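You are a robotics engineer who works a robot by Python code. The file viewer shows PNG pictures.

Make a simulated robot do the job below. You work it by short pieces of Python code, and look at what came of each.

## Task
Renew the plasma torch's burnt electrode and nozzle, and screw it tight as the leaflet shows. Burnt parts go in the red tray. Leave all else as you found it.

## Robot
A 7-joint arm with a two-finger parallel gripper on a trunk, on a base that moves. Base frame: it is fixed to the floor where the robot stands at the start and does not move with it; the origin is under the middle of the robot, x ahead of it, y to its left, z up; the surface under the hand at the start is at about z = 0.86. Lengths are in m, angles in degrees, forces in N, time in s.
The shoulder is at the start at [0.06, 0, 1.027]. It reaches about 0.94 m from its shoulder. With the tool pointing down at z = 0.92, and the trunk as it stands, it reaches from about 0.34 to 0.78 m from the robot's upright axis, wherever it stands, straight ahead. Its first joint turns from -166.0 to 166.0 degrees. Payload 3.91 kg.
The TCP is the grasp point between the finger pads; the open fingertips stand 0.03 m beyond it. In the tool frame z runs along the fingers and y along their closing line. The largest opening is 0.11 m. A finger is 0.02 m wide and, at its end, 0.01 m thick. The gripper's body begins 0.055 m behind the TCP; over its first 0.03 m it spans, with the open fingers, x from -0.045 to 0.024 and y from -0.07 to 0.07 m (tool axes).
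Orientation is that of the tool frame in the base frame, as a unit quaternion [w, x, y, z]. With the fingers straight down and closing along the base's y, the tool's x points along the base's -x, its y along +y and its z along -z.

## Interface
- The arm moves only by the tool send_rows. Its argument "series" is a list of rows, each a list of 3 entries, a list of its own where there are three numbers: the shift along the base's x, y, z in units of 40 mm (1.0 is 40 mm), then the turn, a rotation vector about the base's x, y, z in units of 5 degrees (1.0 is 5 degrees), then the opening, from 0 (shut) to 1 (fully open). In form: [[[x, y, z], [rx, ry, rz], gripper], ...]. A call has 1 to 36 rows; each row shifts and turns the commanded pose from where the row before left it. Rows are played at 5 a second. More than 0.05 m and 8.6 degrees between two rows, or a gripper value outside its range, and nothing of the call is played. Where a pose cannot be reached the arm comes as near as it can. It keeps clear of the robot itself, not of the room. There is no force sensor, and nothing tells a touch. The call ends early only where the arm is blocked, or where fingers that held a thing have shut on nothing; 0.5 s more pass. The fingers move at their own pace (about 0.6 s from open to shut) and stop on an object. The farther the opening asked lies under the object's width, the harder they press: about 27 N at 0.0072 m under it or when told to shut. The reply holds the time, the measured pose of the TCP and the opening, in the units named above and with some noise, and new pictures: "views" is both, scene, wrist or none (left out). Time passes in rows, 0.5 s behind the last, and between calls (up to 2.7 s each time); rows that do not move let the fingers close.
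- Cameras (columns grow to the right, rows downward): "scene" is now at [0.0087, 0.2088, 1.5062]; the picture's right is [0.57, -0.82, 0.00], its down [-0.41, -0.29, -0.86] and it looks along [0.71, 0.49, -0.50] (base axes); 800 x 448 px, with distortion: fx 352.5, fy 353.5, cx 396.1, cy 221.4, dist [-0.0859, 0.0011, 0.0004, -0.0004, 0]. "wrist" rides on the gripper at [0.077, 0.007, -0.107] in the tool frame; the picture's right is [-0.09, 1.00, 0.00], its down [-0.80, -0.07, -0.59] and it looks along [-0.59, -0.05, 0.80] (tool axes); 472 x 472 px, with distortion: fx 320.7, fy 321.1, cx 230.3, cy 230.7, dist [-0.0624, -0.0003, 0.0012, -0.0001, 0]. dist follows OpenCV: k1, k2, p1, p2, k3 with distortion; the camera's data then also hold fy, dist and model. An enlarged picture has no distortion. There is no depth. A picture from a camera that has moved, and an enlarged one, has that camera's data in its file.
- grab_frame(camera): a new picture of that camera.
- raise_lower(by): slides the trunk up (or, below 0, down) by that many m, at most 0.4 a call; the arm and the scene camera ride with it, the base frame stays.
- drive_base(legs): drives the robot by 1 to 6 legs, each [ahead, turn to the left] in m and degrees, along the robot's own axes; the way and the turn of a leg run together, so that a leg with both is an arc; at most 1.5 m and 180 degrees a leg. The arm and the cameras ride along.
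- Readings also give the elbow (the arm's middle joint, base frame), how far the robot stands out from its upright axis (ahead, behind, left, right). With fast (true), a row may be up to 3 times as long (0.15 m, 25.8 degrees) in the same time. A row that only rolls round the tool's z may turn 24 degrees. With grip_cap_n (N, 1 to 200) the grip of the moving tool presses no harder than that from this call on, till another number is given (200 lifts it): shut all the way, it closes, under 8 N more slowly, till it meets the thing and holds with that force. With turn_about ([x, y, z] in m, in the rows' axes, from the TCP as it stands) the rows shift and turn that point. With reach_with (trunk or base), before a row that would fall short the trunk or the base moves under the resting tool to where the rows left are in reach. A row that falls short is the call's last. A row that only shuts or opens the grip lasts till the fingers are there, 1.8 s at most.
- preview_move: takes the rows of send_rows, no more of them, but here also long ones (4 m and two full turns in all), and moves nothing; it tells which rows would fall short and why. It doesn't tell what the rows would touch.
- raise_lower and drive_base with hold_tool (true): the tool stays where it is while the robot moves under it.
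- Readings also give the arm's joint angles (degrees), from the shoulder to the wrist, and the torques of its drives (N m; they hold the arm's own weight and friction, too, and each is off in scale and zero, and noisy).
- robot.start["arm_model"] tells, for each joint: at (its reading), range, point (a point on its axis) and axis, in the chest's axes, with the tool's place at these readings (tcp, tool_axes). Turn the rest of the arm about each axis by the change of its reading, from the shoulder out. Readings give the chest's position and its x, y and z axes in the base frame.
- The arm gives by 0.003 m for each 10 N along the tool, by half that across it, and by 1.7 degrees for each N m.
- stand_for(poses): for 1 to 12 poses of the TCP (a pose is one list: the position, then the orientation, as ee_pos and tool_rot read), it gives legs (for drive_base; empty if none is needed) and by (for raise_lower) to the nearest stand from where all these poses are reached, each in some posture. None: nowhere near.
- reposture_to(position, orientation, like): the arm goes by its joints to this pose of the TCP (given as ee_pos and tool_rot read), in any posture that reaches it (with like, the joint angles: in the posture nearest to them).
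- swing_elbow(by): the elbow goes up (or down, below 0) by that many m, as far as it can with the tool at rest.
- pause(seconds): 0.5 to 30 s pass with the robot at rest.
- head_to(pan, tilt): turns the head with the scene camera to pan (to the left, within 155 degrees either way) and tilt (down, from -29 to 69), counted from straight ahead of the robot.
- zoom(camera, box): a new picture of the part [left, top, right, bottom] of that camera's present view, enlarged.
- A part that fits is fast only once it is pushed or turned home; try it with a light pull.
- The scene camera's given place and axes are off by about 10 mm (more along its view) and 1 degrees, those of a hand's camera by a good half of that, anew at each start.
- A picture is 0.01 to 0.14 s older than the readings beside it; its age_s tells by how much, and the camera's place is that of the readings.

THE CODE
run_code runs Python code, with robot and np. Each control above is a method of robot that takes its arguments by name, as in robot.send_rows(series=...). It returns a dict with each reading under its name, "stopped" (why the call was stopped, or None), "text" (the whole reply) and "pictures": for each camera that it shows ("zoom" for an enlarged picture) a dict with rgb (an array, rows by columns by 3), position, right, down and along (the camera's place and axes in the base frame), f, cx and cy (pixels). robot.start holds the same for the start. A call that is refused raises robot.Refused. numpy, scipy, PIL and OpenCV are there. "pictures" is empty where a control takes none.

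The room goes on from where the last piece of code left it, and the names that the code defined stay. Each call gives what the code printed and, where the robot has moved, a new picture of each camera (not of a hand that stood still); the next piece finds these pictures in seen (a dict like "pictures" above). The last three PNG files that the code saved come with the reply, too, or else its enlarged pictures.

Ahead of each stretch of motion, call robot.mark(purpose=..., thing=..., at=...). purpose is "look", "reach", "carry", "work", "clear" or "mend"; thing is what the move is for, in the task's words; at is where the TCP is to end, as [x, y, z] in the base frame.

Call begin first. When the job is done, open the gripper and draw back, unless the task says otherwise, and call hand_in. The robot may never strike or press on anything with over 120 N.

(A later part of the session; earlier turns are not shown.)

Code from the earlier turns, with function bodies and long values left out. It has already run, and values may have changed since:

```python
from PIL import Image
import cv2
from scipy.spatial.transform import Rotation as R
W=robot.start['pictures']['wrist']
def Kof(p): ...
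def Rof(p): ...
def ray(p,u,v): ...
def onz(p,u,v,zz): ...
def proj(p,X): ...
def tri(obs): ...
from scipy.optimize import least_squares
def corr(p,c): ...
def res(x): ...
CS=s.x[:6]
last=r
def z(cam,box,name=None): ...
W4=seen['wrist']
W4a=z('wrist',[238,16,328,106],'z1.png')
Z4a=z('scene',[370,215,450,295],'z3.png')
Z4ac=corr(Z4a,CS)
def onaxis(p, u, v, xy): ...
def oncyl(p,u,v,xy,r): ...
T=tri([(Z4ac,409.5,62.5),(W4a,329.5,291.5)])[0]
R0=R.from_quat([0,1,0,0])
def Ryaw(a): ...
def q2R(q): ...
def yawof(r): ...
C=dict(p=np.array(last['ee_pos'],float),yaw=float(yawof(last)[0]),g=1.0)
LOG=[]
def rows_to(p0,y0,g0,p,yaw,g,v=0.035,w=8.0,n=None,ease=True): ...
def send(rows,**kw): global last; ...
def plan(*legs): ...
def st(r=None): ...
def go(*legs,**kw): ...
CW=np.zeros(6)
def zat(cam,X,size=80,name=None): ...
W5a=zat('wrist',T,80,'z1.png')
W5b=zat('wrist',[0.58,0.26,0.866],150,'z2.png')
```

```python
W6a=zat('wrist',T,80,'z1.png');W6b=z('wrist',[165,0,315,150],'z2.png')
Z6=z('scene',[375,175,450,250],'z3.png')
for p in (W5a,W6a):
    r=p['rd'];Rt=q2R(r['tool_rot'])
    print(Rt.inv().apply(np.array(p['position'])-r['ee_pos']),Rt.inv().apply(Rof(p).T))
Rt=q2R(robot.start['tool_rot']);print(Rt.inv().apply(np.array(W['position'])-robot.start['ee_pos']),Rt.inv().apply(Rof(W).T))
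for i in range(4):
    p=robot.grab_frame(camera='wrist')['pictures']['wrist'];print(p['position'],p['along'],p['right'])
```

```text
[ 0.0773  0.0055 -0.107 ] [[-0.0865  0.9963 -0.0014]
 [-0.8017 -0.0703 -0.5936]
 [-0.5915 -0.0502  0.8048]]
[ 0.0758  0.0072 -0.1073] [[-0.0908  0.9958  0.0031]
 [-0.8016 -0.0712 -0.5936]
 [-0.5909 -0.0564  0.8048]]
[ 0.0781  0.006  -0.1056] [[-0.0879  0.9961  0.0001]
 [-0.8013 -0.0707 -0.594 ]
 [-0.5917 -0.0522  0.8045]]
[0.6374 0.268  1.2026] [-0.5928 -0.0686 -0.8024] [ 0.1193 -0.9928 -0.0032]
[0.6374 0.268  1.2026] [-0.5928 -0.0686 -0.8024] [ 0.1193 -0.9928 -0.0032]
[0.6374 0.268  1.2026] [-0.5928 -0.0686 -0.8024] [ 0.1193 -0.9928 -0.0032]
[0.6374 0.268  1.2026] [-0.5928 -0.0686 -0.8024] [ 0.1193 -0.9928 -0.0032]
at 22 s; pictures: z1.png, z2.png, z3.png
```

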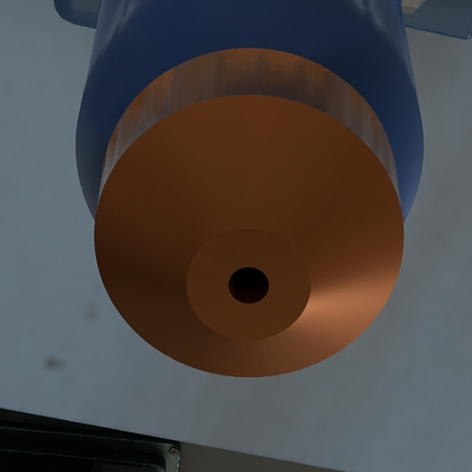

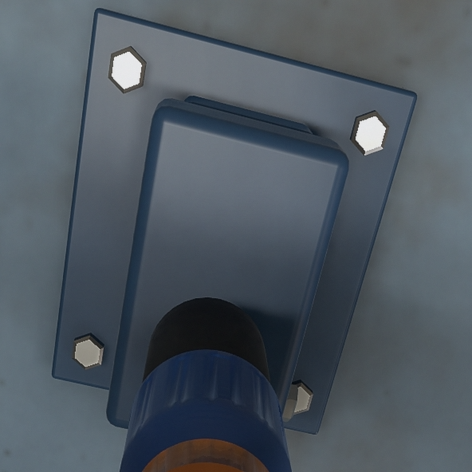

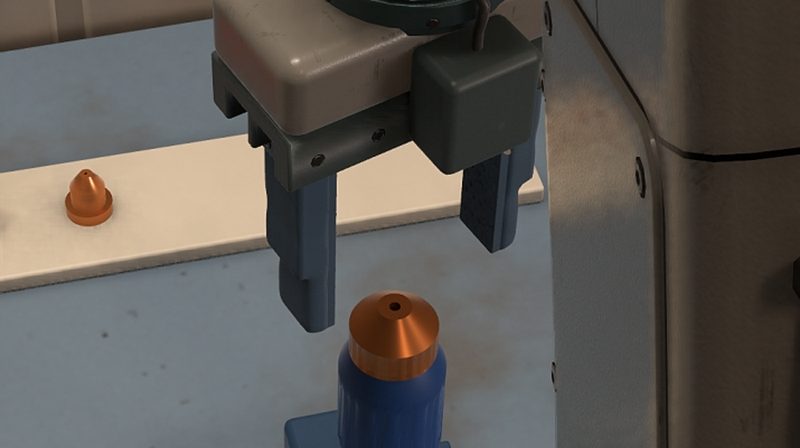

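```python
def orth(M):
    U,_,Vt=np.linalg.svd(M);return U@Vt
Rtc=np.array([[-1,0.0001,0],[0.0001,1,0],[0,0,-1.]])@orth(Rof(W));ptc=np.array([0.0772,0.0066,-0.1067])
def tool(p):
    Rt=orth(orth(Rof(p))@Rtc.T);return np.array(p['position'])-Rt@ptc,Rt
def ptool(p):
    X,Rt=tool(p);return X,(R.from_matrix(Rt)*R0.inv()).as_euler('zyx',degrees=True)
for p in(W4a,W5a,W6a):print(ptool(p))
def blob(p,u,v,r=22,thr=215):
    g=p['rgb'].min(axis=2);Y,X=np.mgrid[:g.shape[0],:g.shape[1]]
    m=(g>thr)&((X-u)**2+(Y-v)**2<r*r);return (p,X[m].mean(),Y[m].mean())
OW={
'tip':[(W4a,329.5,291.5),(W5a,225,254.5),(W6a,248.5,285)],
'bFR':[blob(W4a,103,96)],
'bFL':[blob(W4a,359,99),blob(W5b,131,95),(W6b,88,353.5)],
'bBL':[blob(W5b,350,118),blob(W6b,126,70)],
'bBR':[blob(W4a,88,395),blob(W6b,371,133)],
'cFL':[(W4a,399,48),(W5b,101,54),(W6b,53,378)],
'cFR':[(W4a,66,45),(W5b,94,329),(W6b,318,433)],
'cBR':[(W4a,52,431),(W5b,342,351),(W6b,416,94)],
'cBL':[(W4a,344,434),(W5b,386,84),(W6b,98,10)],
}
OW.pop('bFR')
def fitW(OW,sig={}):
    names=list(OW)
    def res(x):
        c=x[:6];out=list(c[:3]/0.01)+list(c[3:]/0.006)
        for i,n in enumerate(names):
            X=x[6+3*i:9+3*i]
            for p,u,v in OW[n]: out+=list((proj(corr(p,c),X)[0]-[u,v])/(1.5 if n[0]=='c' else 0.6))
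        return np.array(out)
    s=least_squares(res,np.r_[np.zeros(6),np.concatenate([tri(OW[n])[0] for n in names])])
    sd=np.sqrt(np.diag(np.linalg.inv(s.jac.T@s.jac)))
    print(np.degrees(s.x[:3]),s.x[3:6]*1e3,'sd',np.degrees(sd[:3]),sd[3:6]*1e3,'cost',s.cost,len(s.fun)-len(s.x))
    P={}
    for i,n in enumerate(names):
        X=s.x[6+3*i:9+3*i];P[n]=X
        print(n,X,'sd mm',np.round(sd[6+3*i:9+3*i]*1e3,2),[tuple(np.round(proj(corr(p,s.x[:6]),X)[0]-[u,v],1).tolist()) for p,u,v in OW[n]])
    return s.x[:6],P
CW,P=fitW(OW)
```

```text
(array([0.5709, 0.1836, 1.3035]), array([ 0.171 ,  0.1423, -0.0418]))
(array([0.562 , 0.2452, 1.1807]), array([-85.3027,  -0.1568,   0.0661]))
(array([0.5603, 0.2589, 1.096 ]), array([-168.1125,    0.1066,    0.1807]))
[-0.631   0.7884 -0.7986] [-4.3172 -6.4383 -5.3852] sd [0.0909 0.1155 0.1488] [0.3329 3.7481 4.7252] cost 16.034896588823095 20
tip [0.5568 0.2612 1.036 ] sd mm [0.17 0.17 6.23] [(1.0, -0.5), (-0.2, 1.0), (-0.2, -0.5)]
bFL [0.5381 0.3006 0.8605] sd mm [0.27 0.38 6.26] [(-1.0, 0.6), (-0.3, -0.7), (-0.6, 0.6)]
bBL [0.6229 0.2943 0.8589] sd mm [0.35 0.29 6.45] [(0.5, -0.5), (0.5, 0.3)]
bBR [0.6173 0.2179 0.8605] sd mm [0.26 0.26 6.34] [(0.5, -0.4), (0.6, -0.2)]
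cFL [0.5267 0.3127 0.8561] sd mm [0.4  0.52 6.38] [(0.5, 0.1), (-0.6, 0.2), (0.4, -0.4)]
cFR [0.5195 0.2135 0.8558] sd mm [0.46 0.38 6.32] [(-0.7, 0.3), (-0.1, -0.0), (-0.9, 0.3)]
cBR [0.6289 0.2057 0.8554] sd mm [0.39 0.47 6.48] [(-0.5, 1.2), (-1.2, -1.0), (0.1, 0.3)]
cBL [0.636  0.3047 0.8549] sd mm [0.51 0.43 6.57] [(-1.3, -0.4), (1.4, 0.2), (-1.2, 0.6)]
at 22 s; pictures: none, as the robot has not moved
```

```python
F6a=z('wrist',[120,165,200,245],'z1.png');F6b=z('wrist',[275,155,355,235],'z2.png')
def t2w(p,x):
    X,Rt=tool(p);return X+np.atleast_2d(x)@Rt.T
for p,sg in((F6a,-1),(F6b,1)):
    print(proj(corr(p,CW),t2w(p,[[0.01,sg*0.0303,0.03],[-0.01,sg*0.0303,0.03],[0.01,sg*0.0403,0.03],[0.01,sg*0.0303,0.0]])))
```

```text
[[309.1664 140.4122]
 [348.6062 334.0357]
 [191.3536 147.7145]
 [249.1696 351.0762]]
[[126.6496 155.0083]
 [113.9499 353.3425]
 [247.9235 147.4916]
 [198.5609 359.8693]]
at 22 s; pictures: z1.png, z2.png
```

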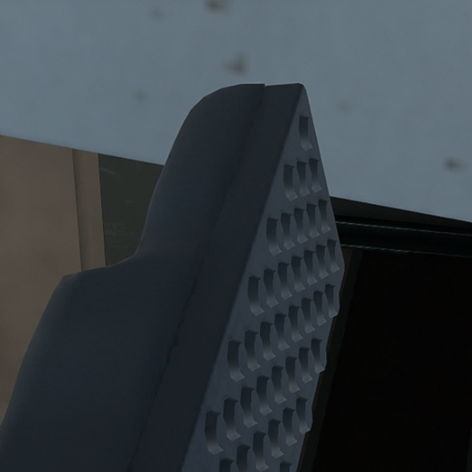

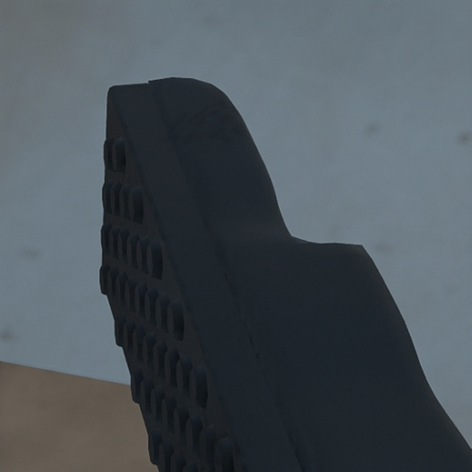

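```python
FO=[(F6a,303.5,83,1,-1),(F6a,344,268,-1,-1),(F6b,107.5,86.5,1,1),(F6b,101,279,-1,1)]
def fitW(OW,verbose=True):
    names=list(OW)
    def res(x):
        c=x[:6];out=list(c[:3]/0.01)+list(c[3:]/0.006)
        for i,n in enumerate(names):
            X=x[6+3*i:9+3*i]
            for p,u,v in OW[n]: out+=list((proj(corr(p,c),X)[0]-[u,v])/(1.5 if n[0]=='c' else 0.8))
        hw,hy=x[-2:]
        for p,u,v,sx,sy in FO: out+=list((proj(corr(p,c),t2w(p,[sx*hw,sy*hy,0.03]))[0]-[u,v])/3)
        out+=[(hw-0.01)/0.0005,(hy-0.031)/0.0005]
        return np.array(out)
    s=least_squares(res,np.r_[np.zeros(6),np.concatenate([tri(OW[n])[0] for n in names]),0.01,0.031])
    sd=np.sqrt(np.diag(np.linalg.inv(s.jac.T@s.jac)))
    print(np.degrees(s.x[:3]),s.x[3:6]*1e3,'sd',np.degrees(sd[:3]),sd[3:6]*1e3,'cost',s.cost,len(s.fun)-len(s.x),s.x[-2:],s.fun[-10:-2]*3)
    P={}
    for i,n in enumerate(names):
        X=s.x[6+3*i:9+3*i];P[n]=X
        if verbose:print(n,X,'sd mm',np.round(sd[6+3*i:9+3*i]*1e3,2),[tuple(np.round(proj(corr(p,s.x[:6]),X)[0]-[u,v],1).tolist()) for p,u,v in OW[n]])
    return s.x[:6],P
CW,P=fitW(OW)
```

```text
[-0.3813  0.5356 -0.6091] [ -3.0178   0.7029 -10.8782] sd [0.0961 0.1115 0.1331] [0.3144 0.271  0.9811] cost 22.779952126954324 28 [0.0097 0.0309] [ 3.8998 -4.529   1.6387 -2.5408  4.9431  3.7755  1.7063  3.1869]
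tip [0.5573 0.2607 1.0483] sd mm [0.16 0.12 0.46] [(1.4, -0.9), (-0.5, 2.1), (-0.8, -1.0)]
bFL [0.5385 0.3002 0.8721] sd mm [0.32 0.33 1.81] [(-0.9, 0.5), (-0.7, -0.2), (-0.9, 0.1)]
bBL [0.6225 0.2935 0.8714] sd mm [0.3  0.3  2.16] [(-0.1, 0.1), (-0.1, -0.1)]
bBR [0.6165 0.2176 0.8727] sd mm [0.26 0.29 2.09] [(1.1, -0.8), (1.1, -0.4)]
cFL [0.5272 0.3122 0.8675] sd mm [0.43 0.46 2.17] [(0.6, 0.1), (-1.0, 0.7), (0.0, -0.8)]
cFR [0.5196 0.2137 0.8668] sd mm [0.47 0.37 2.11] [(-0.3, 0.2), (-0.4, 0.3), (-0.6, -0.1)]
cBR [0.628  0.2055 0.8671] sd mm [0.37 0.46 2.48] [(0.3, 0.7), (-1.8, -0.2), (0.3, -0.4)]
cBL [0.6355 0.3036 0.8669] sd mm [0.45 0.42 2.68] [(-0.7, -0.7), (0.7, 1.0), (-1.4, -0.1)]
at 22 s; pictures: none, as the robot has not moved
```

```python
C['p']=C['p']+np.array([-0.001,-0.0007,0.0007])  # cmd frame := camera-derived frame
AX=np.array([0.5572,0.2609])
def at(zz,xy=None):
    xy=AX if xy is None else xy
    return [float(xy[0]),float(xy[1]),float(zz)]
robot.mark(purpose='reach',thing='blue retaining cap',at=at(1.012))
go(dict(p=at(1.012),yaw=-172,g=0.47,v=0.025))
W7a=zat('wrist',at(1.0),200,'z1.png');print(ptool(W7a))
Z7=z('scene',[375,210,450,285],'z2.png')
```

```text
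t 23.0 cmd [0.5572 0.2609 1.012 ] -172.0 | err mm [ 0.7  1.  -0.2] ypr [-171.74    0.24    0.1 ] w 0.0535 
   q [1.5, 21.6, -10.7, 127.5, 7.5, 31.7, 154.2] tq [0.31, -13.9, -1.45, -4.67, -0.02, -0.07, -0.11] chest z 1.1565
(array([0.5583, 0.2606, 1.0118]), array([-171.8757,    0.1326,    0.0918]))
at 23 s; pictures: scene, wrist, z1.png, z2.png
```

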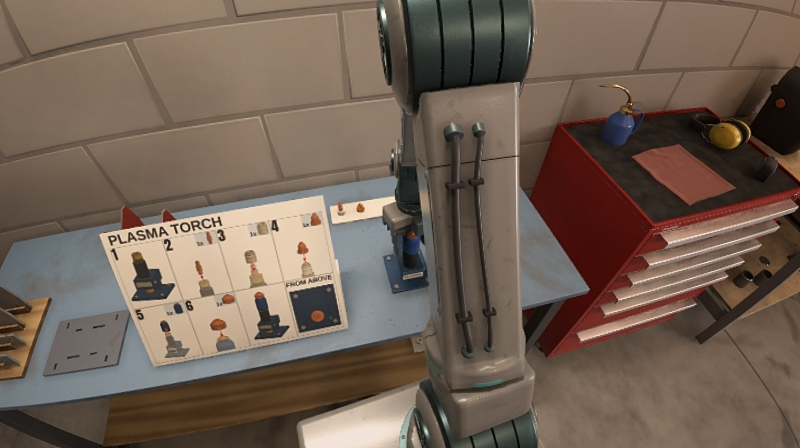

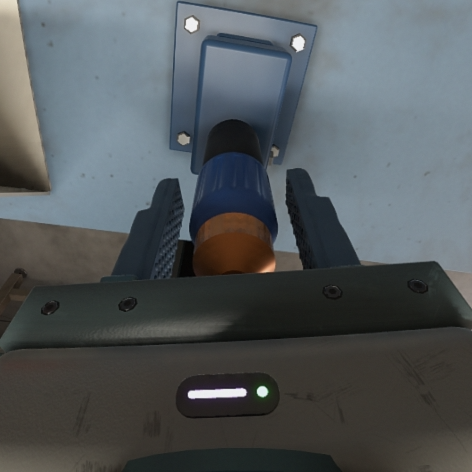

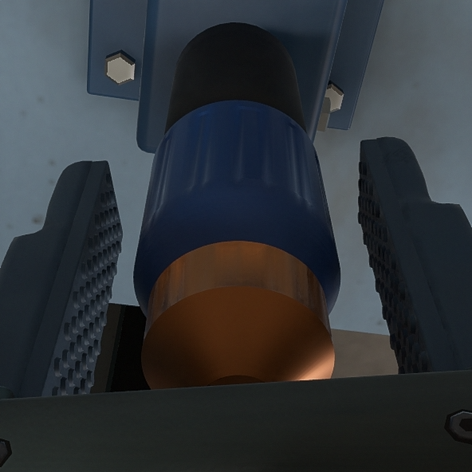

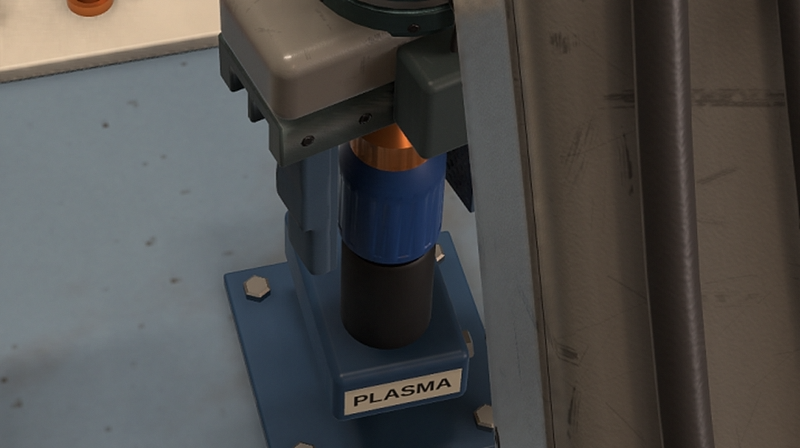

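```python
def circ(xy,r,zz,n=72):
    a=np.linspace(0,2*np.pi,n,endpoint=False);return np.c_[xy[0]+r*np.cos(a),xy[1]+r*np.sin(a),np.full(n,zz)]
def overlay(p,c,pts,name,k=2,gam=0.7):
    im=(255*(p['rgb']/255.)**gam).astype(np.uint8)
    im=cv2.resize(im,None,fx=k,fy=k,interpolation=cv2.INTER_CUBIC)
    for X in pts:
        for u,v in proj(corr(p,c),X):cv2.circle(im,(int(round((u+.5)*k-.5)),int(round((v+.5)*k-.5))),1,(0,255,0),-1)
    Image.fromarray(im).save(name)
overlay(W7a,CW,[circ(AX,0.0155,1.0385),circ(AX,0.0155,1.0265),circ(AX,0.019,0.977),circ(AX,0.019,1.018),circ(AX,0.0175,0.922),circ(AX,0.0055,1.0483)],'z1.png')
overlay(W6a,CW,[circ(AX,0.0155,1.0385),circ(AX,0.0155,1.0265),circ(AX,0.019,1.018),circ(AX,0.0055,1.0483)],'z2.png')
W7b=z('wrist',[160,0,330,170],'z3.png')
```

```text
at 23 s; pictures: z1.png, z2.png, z3.png
```

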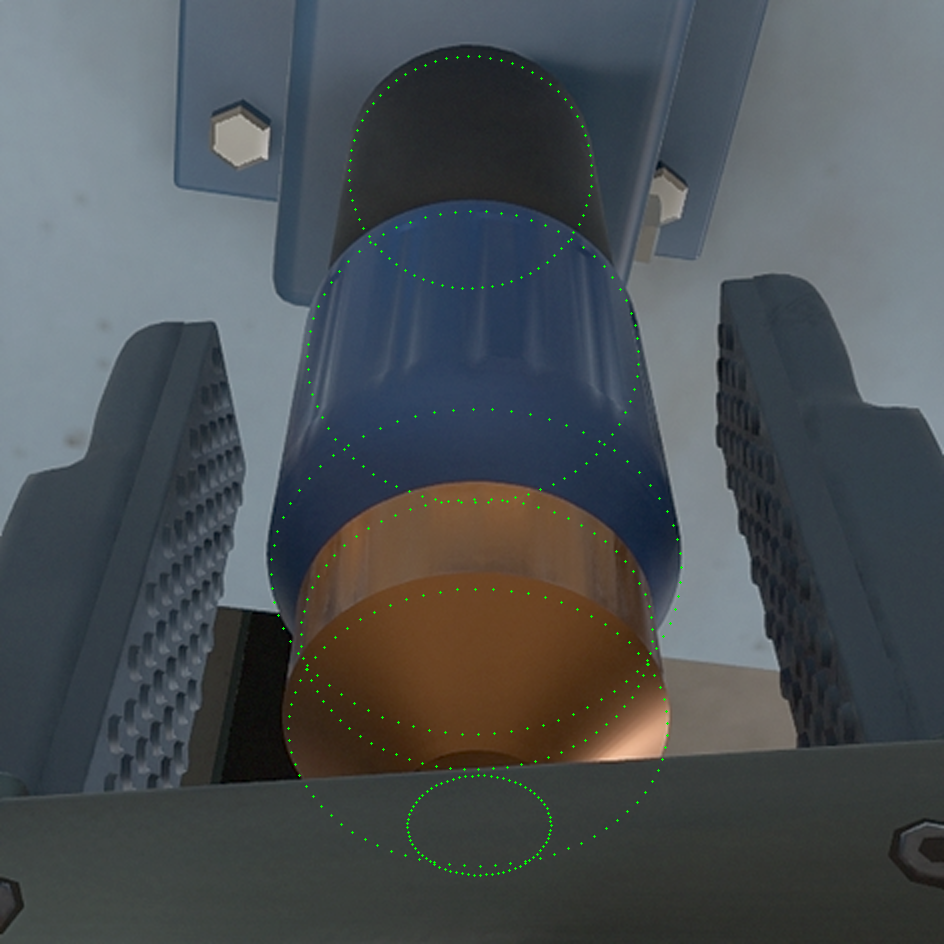

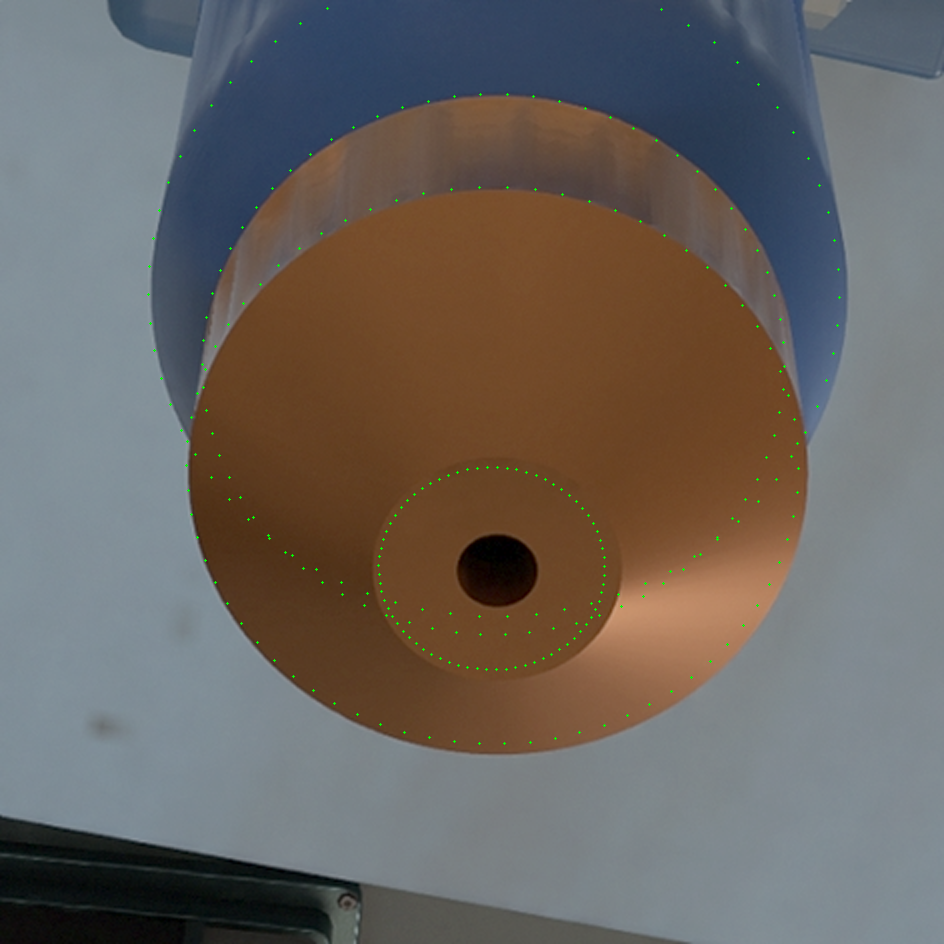

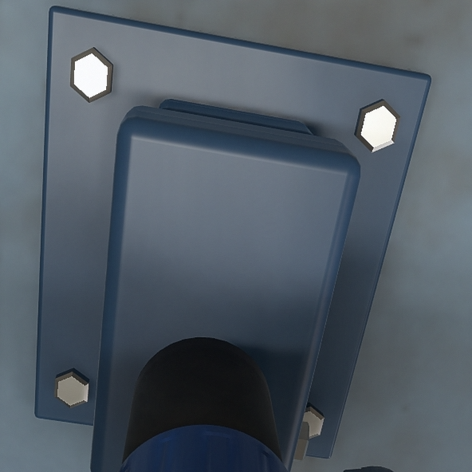

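```python
OW['bFL'].append((W7b,71,389));OW['bBL'].append(blob(W7b,91,76,25));OW['bBR'].append(blob(W7b,378,128,25,200))
OW['cFL'].append((W7b,36,416));OW['cFR'].append((W7b,334,457));OW['cBR'].append((W7b,431,76));OW['cBL'].append((W7b,51,7))
CW2,P2=fitW(OW)
overlay(W7a,CW2,[circ(P2['tip'],0.0157,P2['tip'][2]-0.0098),circ(P2['tip'],0.006,P2['tip'][2])],'z1.png')
```

```text
[ 0.2189  0.052  -0.1932] [-1.5614  1.9384 -6.7588] sd [0.0609 0.0918 0.1206] [0.2456 0.2037 0.7546] cost 61.807938224219846 42 [0.0095 0.0302] [ 1.3739 -1.5887  1.0118  0.2311  2.6542  0.1324  2.2425  0.2886]
tip [0.5573 0.2605 1.0479] sd mm [0.13 0.11 0.4 ] [(4.1, -0.5), (-1.9, 3.1), (-0.3, -2.0)]
bFL [0.5381 0.3012 0.8625] sd mm [0.28 0.25 1.09] [(-0.7, 0.7), (-1.3, -0.8), (-0.7, -2.2), (0.8, 1.9)]
bBL [0.6231 0.2936 0.8644] sd mm [0.26 0.26 1.63] [(-0.1, 0.2), (-0.5, -1.8), (0.4, 1.4)]
bBR [0.6159 0.2166 0.8632] sd mm [0.21 0.24 1.38] [(0.6, -0.6), (0.2, -1.3), (0.4, 0.9)]
cFL [0.5267 0.3136 0.8583] sd mm [0.39 0.37 1.44] [(1.1, 0.4), (-1.7, 0.3), (0.1, -2.6), (1.1, 1.3)]
cFR [0.5179 0.2136 0.8582] sd mm [0.39 0.33 1.4 ] [(-1.4, 0.9), (-1.1, 1.2), (-0.0, -1.0), (-2.5, 0.8)]
cBR [0.6276 0.204  0.8573] sd mm [0.3  0.41 1.87] [(-0.9, 2.1), (-2.6, 0.3), (-0.1, -1.9), (-0.9, 1.5)]
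cBL [0.6365 0.3039 0.8563] sd mm [0.36 0.38 2.1 ] [(0.2, 0.7), (-0.4, -0.3), (-1.4, -2.4), (1.7, 2.2)]
at 23 s; pictures: z1.png
```

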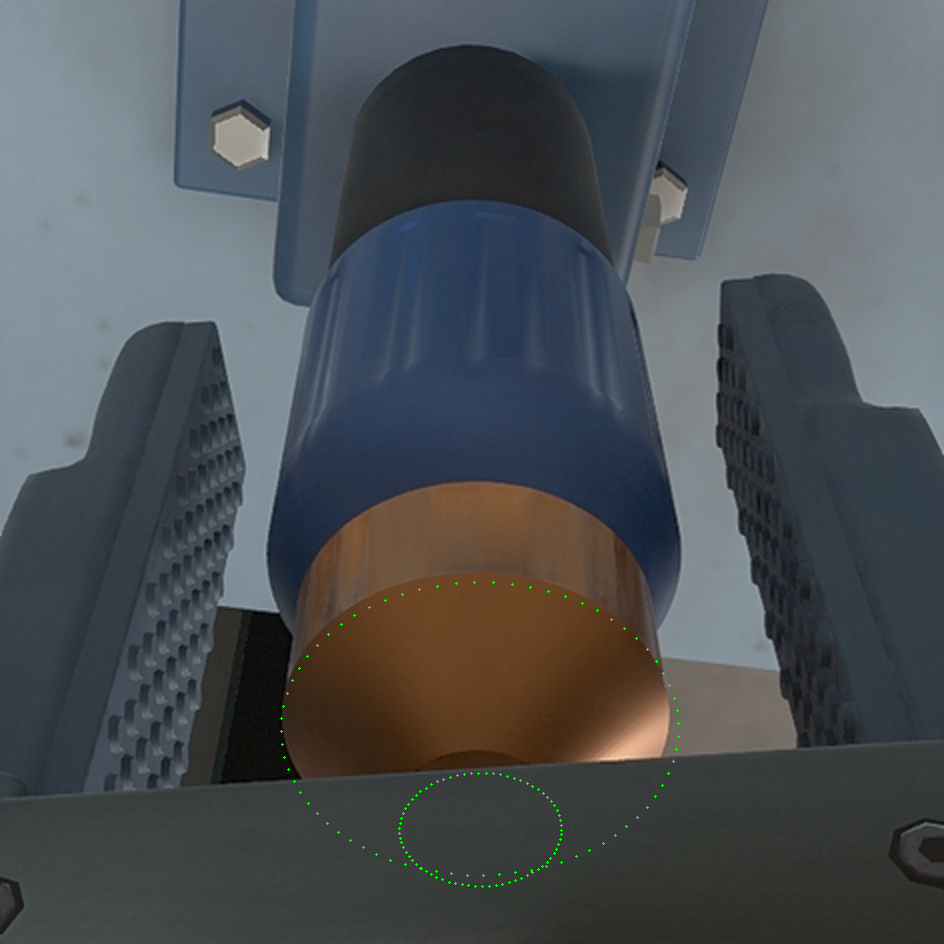

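```python
robot.mark(purpose='work',thing='blue retaining cap',at=at(1.014))
go(dict(g=0.0,n=1))
W8a=zat('wrist',at(1.0),200,'z1.png');print(ptool(W8a));W8b=z('wrist',[160,0,330,170]);Z8=z('scene',[375,210,450,285])
go(dict(yaw=-160,w=4),dict(yaw=-130,w=10,d=[0,0,0.0002]))
W9a=zat('wrist',at(1.0),200,'z2.png');print(ptool(W9a));W9b=zat('wrist',[0.578,0.258,0.866],190)
Z9=z('scene',[375,210,450,285],'z3.png')
```

```text
t 24.2 cmd [0.5572 0.2609 1.012 ] -172.0 | err mm [ 0.5  1.1 -0.3] ypr [-172.32    0.22   -0.13] w 0.0366 
   q [1.3, 21.6, -10.9, 127.6, 7.6, 31.5, 154.6] tq [0.03, -14.88, -1.02, -6.03, -0.1, 0.09, -0.14] chest z 1.1565
(array([0.5572, 0.2615, 1.0115]), array([-172.3139,    0.1149,    0.0893]))
t 25.8 cmd [0.5572 0.2609 1.0122] -130.0 | err mm [ 0.4 -0.  -0.9] ypr [-130.1     0.31   -0.14] w 0.0366 
   q [11.2, 21.4, 0.5, 127.4, -0.7, 31.4, 120.1] tq [-0.99, -14.76, 1.25, -5.95, 0.13, -0.01, -0.09] chest z 1.1568
(array([0.5574, 0.261 , 1.0125]), array([-130.1159,    0.241 ,   -0.0708]))
at 26 s; pictures: scene, wrist, z1.png, z2.png, z3.png
```

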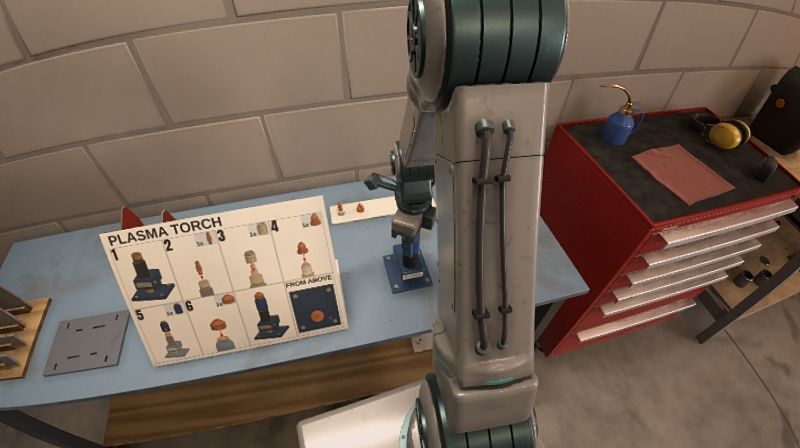

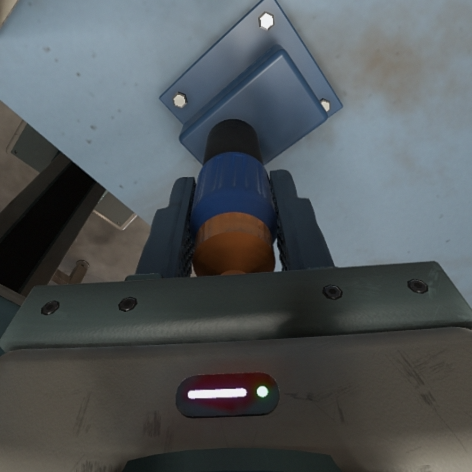

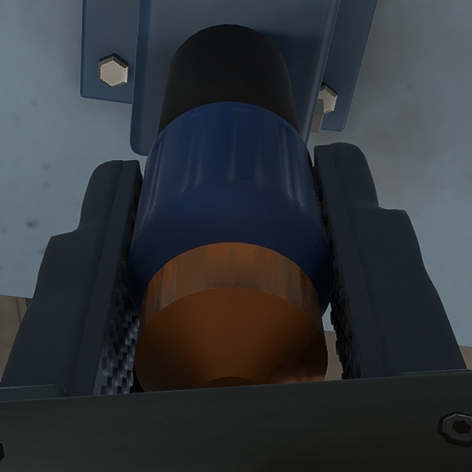

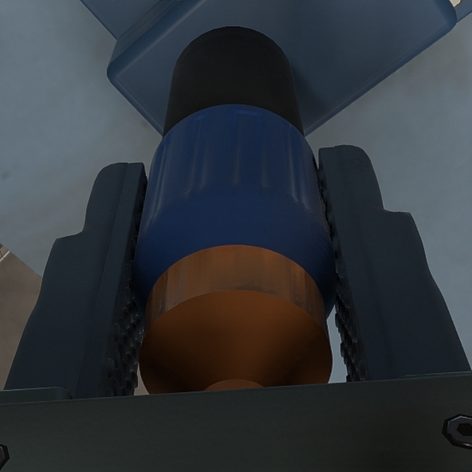

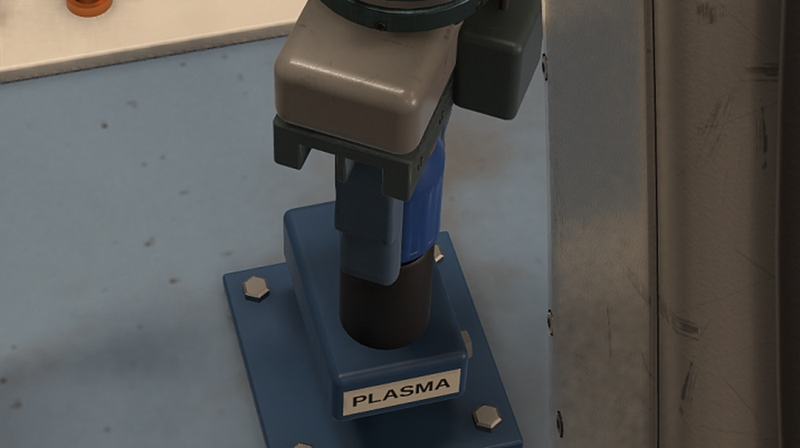

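```python
def snap(tag,box=[133,95,333,295],save=True):
    a=z('wrist',box,'z1.png' if save else None);a['cmd']=dict(C);a['rd']={k:v for k,v in last.items() if k not in('pictures','text')}
    b=zat('wrist',[0.578,0.258,0.866],190)
    s=z('scene',[375,210,450,285],'z2.png' if save else None)
    V[tag]=(a,b,s);print(tag,ptool(a));return a,b,s
V={}
try:
    go(dict(yaw=-10,w=20,d=[0,0,0.0007]))
except robot.Refused as e:
    print('refused',e)
snap('u1')
```

```text
t 27.5 cmd [0.5572 0.2609 1.0129] -10.0 | err mm [ 3.8 -0.1  0.4] ypr [-9.98 -0.1  -0.12] w 0.0366 
   q [37.0, 24.1, 30.4, 127.4, -22.4, 33.2, 20.4] tq [-0.36, -14.33, 2.58, -4.84, 0.13, 0.67, -0.11] chest z 1.1569
u1 (array([0.5591, 0.2605, 1.0133]), array([-10.151 ,  -0.1269,  -0.1622]))
at 28 s; pictures: scene, wrist, z1.png, z2.png
```

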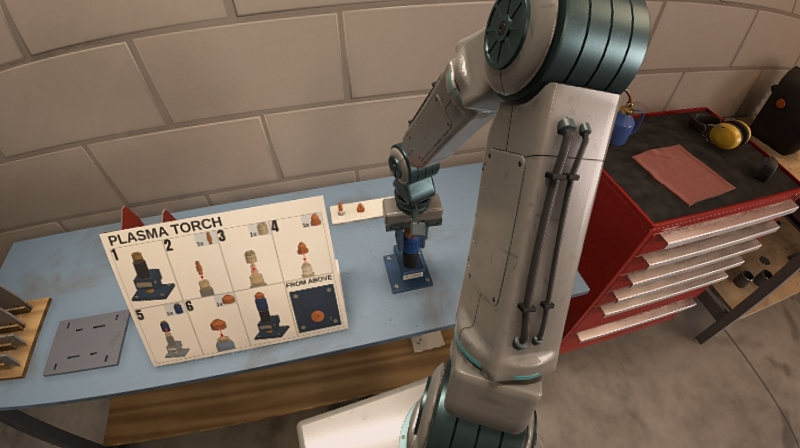

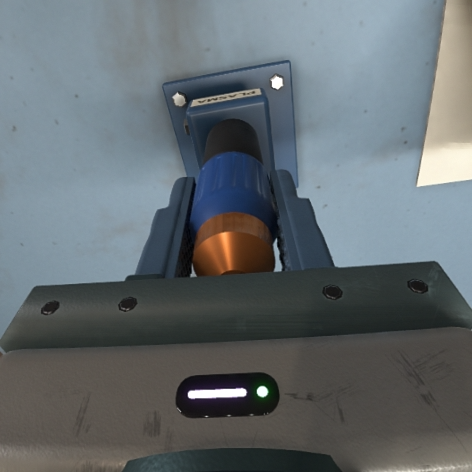

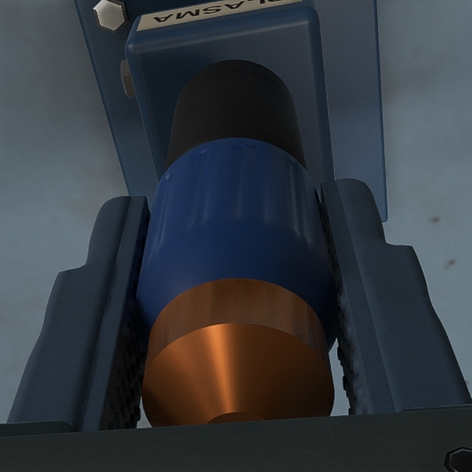

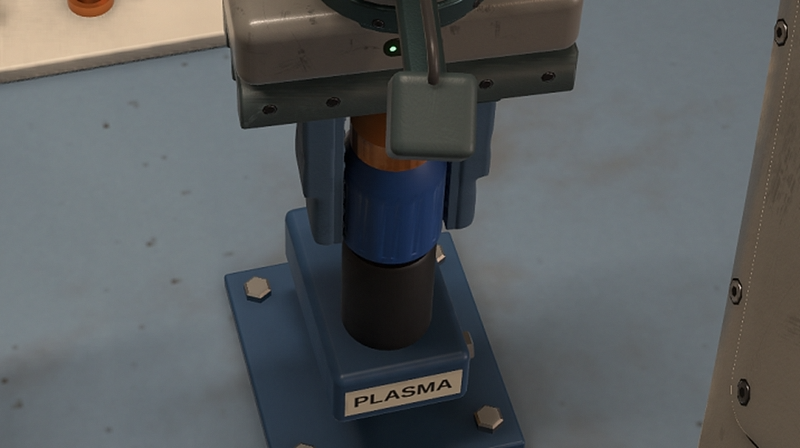

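```python
rows=plan(dict(yaw=155,w=20,d=[0,0,0.001]))
print(robot.preview_move(series=rows)['text'])
send(rows);st()
snap('u2')
```

```text
every row is in reach
t 29.8 cmd [0.5572 0.2609 1.0139] 155.0 | err mm [ 0.1  1.2 -0.6] ypr [155.29   0.2    0.16] w 0.0366 
   q [65.2, 42.3, 68.3, 127.5, -54.9, 49.6, -115.9] tq [1.95, -14.94, 6.27, -6.95, -0.71, 0.07, 0.0] chest z 1.1576
u2 (array([0.5572, 0.2613, 1.0124]), array([155.4098,   0.0731,   0.1699]))
at 30 s; pictures: scene, wrist, z1.png, z2.png
```

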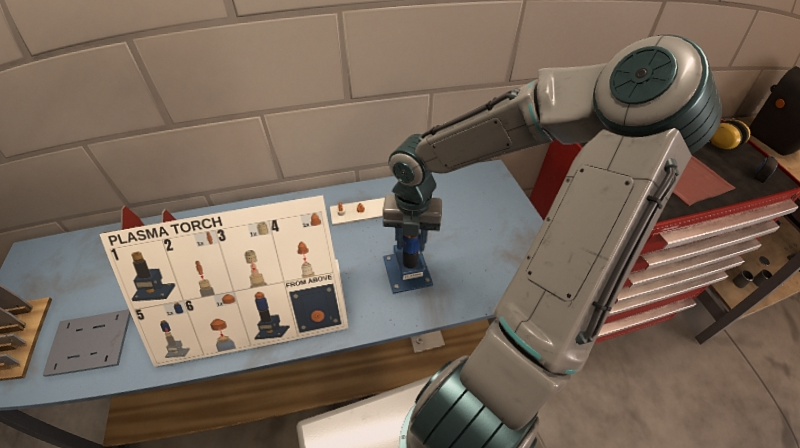

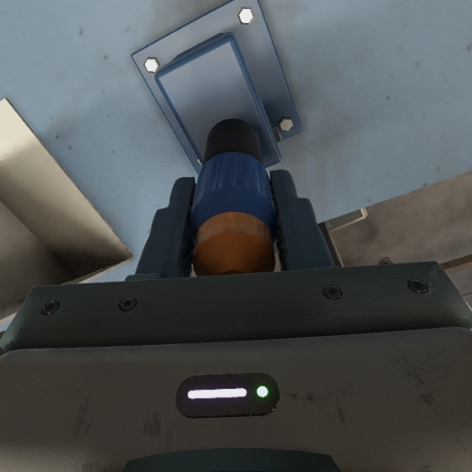

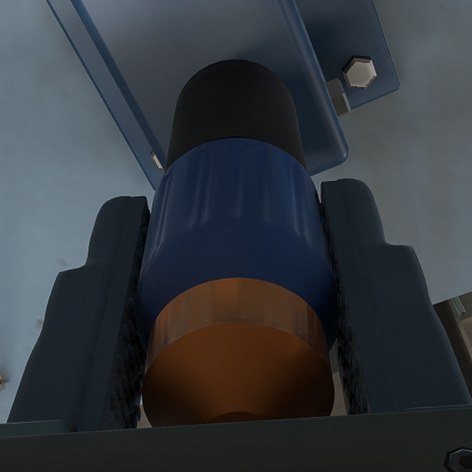

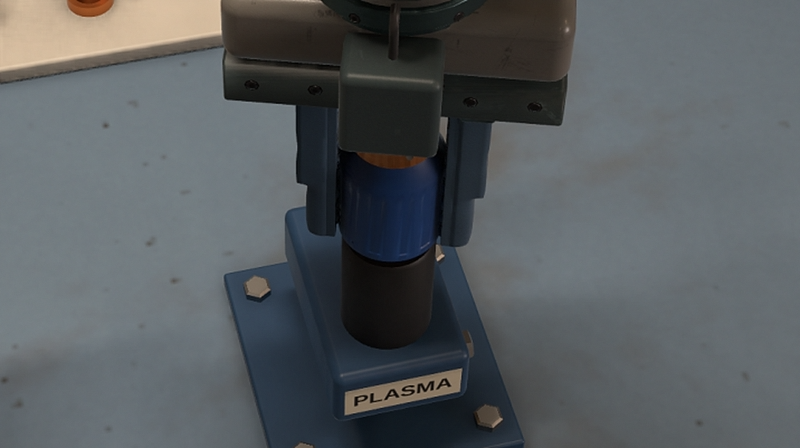

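```python
def capedge(s,ref=Z7):
    g=lambda p:cv2.cvtColor(p['rgb'][355:440,330:480],cv2.COLOR_RGB2GRAY).astype(np.float32)
    wm=np.eye(2,3,dtype=np.float32)
    _,wm=cv2.findTransformECC(g(ref),g(s),wm,cv2.MOTION_TRANSLATION)
    im=s['rgb'].astype(float);c=int(round(392+wm[0,2]))
    b=(im[:,c-8:c+9,2]-im[:,c-8:c+9,0]).mean(1)
    y=285
    while b[y]<14:y-=1
    top=b[y-5:y-1].mean();lo=b[y+5:y+10].mean();th=(top+lo)/2
    y+=4
    while b[y]<th:y-=1
    e=y+(b[y]-th)/(b[y]-b[y+1])-wm[1,2]
    return round(e,2),round(oncyl(corr(ref,CS),392,e,T[:2],0.018)[2],5)
for s in(Z7,Z8,V['u1'][2],V['u2'][2]):print(capedge(s),s['position'],s['along'])
Image.fromarray(np.hstack([cv2.resize((255*(s['rgb'][220:300,335:445]/255.)**0.5).astype(np.uint8),None,fx=4,fy=4,interpolation=cv2.INTER_CUBIC) for s in(Z8,V['u1'][2],V['u2'][2])])).save('z1.png')
```

```text
(np.float64(263.59), np.float64(0.97463)) [0.1249 0.4519 1.6059] [ 0.6309 -0.226  -0.7423]
(np.float64(263.61), np.float64(0.97462)) [0.1248 0.4517 1.6059] [ 0.6309 -0.226  -0.7422]
(np.float64(262.64), np.float64(0.9752)) [0.1256 0.4515 1.6062] [ 0.6306 -0.2254 -0.7426]
(np.float64(261.26), np.float64(0.97603)) [0.1245 0.4526 1.6062] [ 0.631  -0.2263 -0.742 ]
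at 30 s; pictures: z1.png
```

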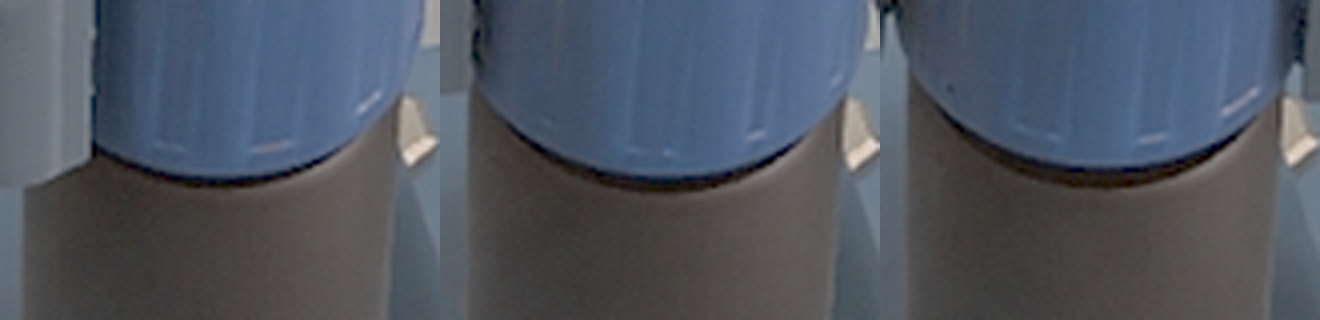

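```python
rows=plan(dict(yaw=205,w=17,d=[0,0,0.0013]))
print(robot.preview_move(series=rows)['text'])
send(rows);st()
snap('u3');print(capedge(V['u3'][2]))
```

```text
every row is in reach
t 30.8 cmd [0.5572 0.2609 1.0152] 205.0 | err mm [ 0.4 -0.4 -1.5] ypr [-155.04    0.25    0.06] w 0.0366 
   q [69.0, 50.4, 76.1, 127.4, -62.1, 57.8, -159.6] tq [-0.06, -14.82, 8.5, -6.59, -0.58, -0.45, -0.08] chest z 1.1551
u3 (array([0.5567, 0.2611, 1.0132]), array([-155.1017,    0.1286,    0.0146]))
(np.float64(260.63), np.float64(0.97641))
at 31 s; pictures: scene, wrist, z1.png, z2.png
```

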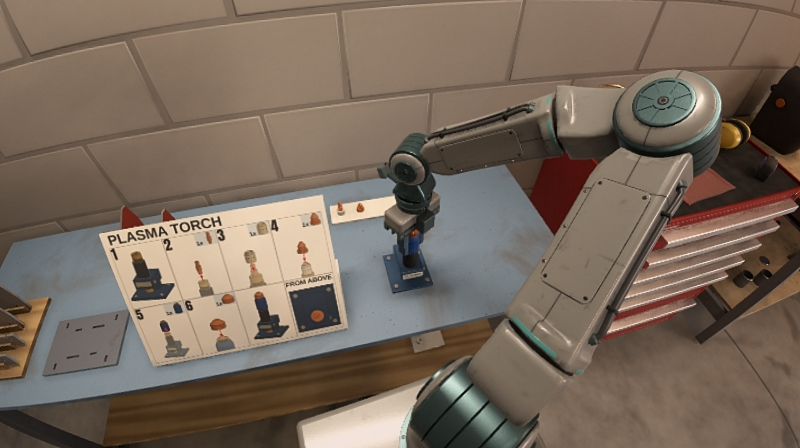

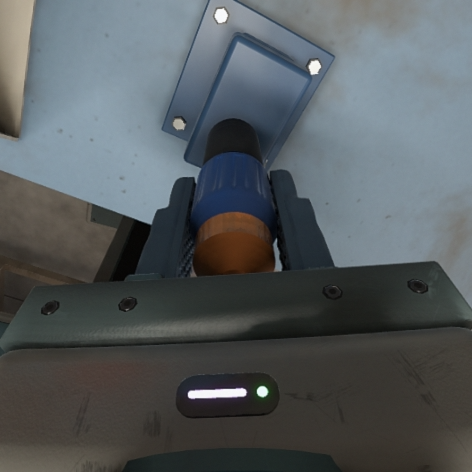

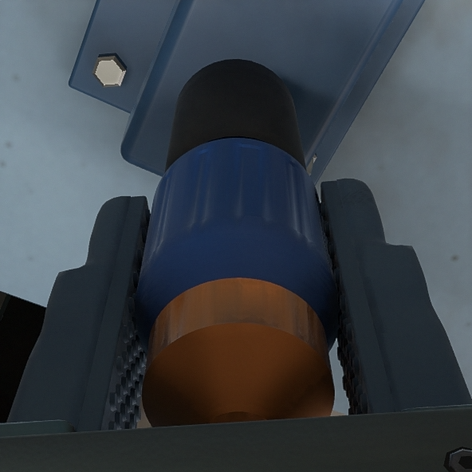

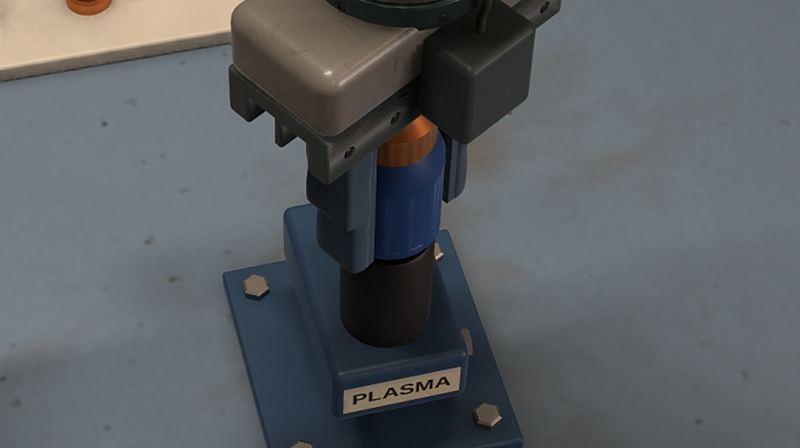

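```python
rows=plan(dict(g=0.47,n=1),dict(yaw=-165,w=23,d=[0,0,-0.0016]))
print(robot.preview_move(series=rows)['text'])
send(rows);st()
snap('u4',save=False);print(capedge(V['u4'][2]))
go(dict(g=0,n=1),dict(yaw=0,w=21,d=[0,0,0.002]))
snap('u5');print(capedge(V['u5'][2]))
```

```text
every row is in reach
t 35.8 cmd [0.5572 0.2609 1.0136] -165.0 | err mm [-0.4  1.9  2.2] ypr [-165.05   -0.08    0.24] w 0.0515 
   q [3.7, 21.1, -8.2, 127.6, 6.1, 31.6, 148.7] tq [0.23, -13.58, -0.77, -4.81, -0.13, -0.05, -0.09] chest z 1.1569
u4 (array([0.557 , 0.2613, 1.0142]), array([-164.9811,   -0.1773,    0.2322]))
(np.float64(260.88), np.float64(0.97626))
t 38.3 cmd [0.5572 0.2609 1.0156] 0.0 | err mm [ 2.3 -0.4  0.4] ypr [ 0.    0.11 -0.11] w 0.0376 
   q [39.2, 24.3, 33.1, 127.3, -23.7, 34.3, 11.7] tq [-0.16, -13.75, 2.39, -4.23, 0.13, 0.93, -0.12] chest z 1.1578
u5 (array([0.56  , 0.2618, 1.0155]), array([ 0.0059,  0.0705, -0.0674]))
(np.float64(258.44), np.float64(0.97772))
at 38 s; pictures: scene, wrist, z1.png, z2.png
```

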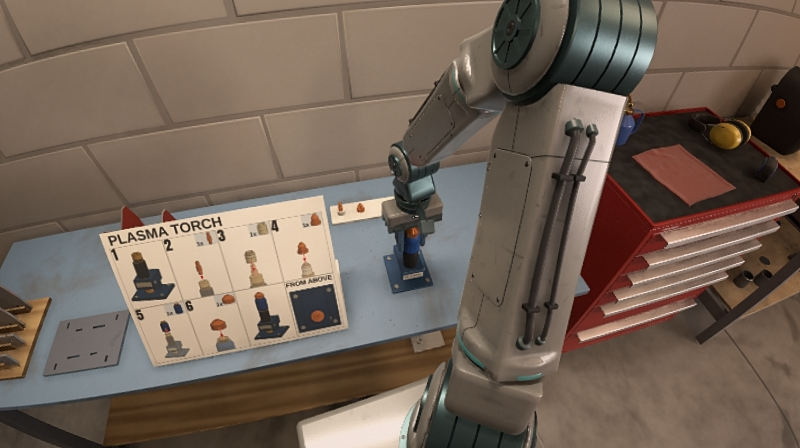

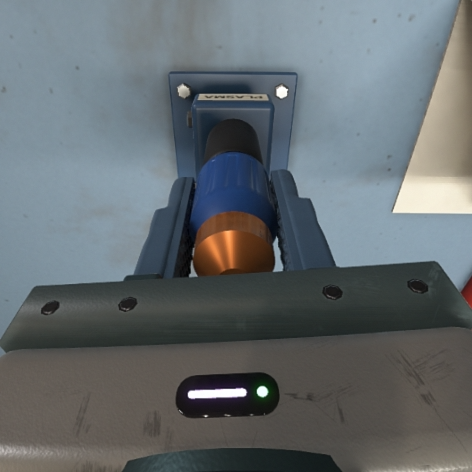

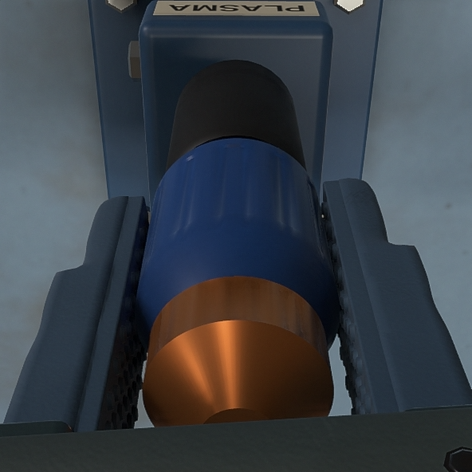

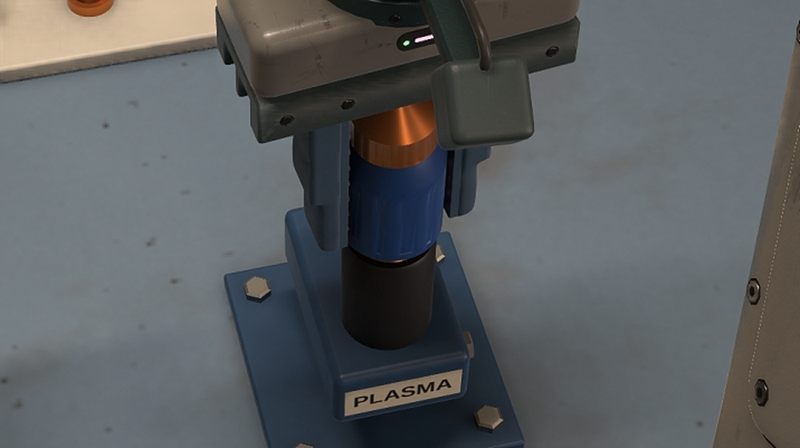

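```python
BV=[W8b,W9b]+[V[k][1] for k in('u1','u2','u3','u4','u5')]
ims=[]
for p in BV:
    ims.append((255*(p['rgb']/255.)**0.8).astype(np.uint8))
ims.append(np.zeros_like(ims[0]))
Image.fromarray(np.vstack([np.hstack(ims[:2]),np.hstack(ims[2:4])])).save('z1.png')
Image.fromarray(np.vstack([np.hstack(ims[4:6]),np.hstack(ims[6:8])])).save('z2.png')
```

```text
at 38 s; pictures: z1.png, z2.png
```

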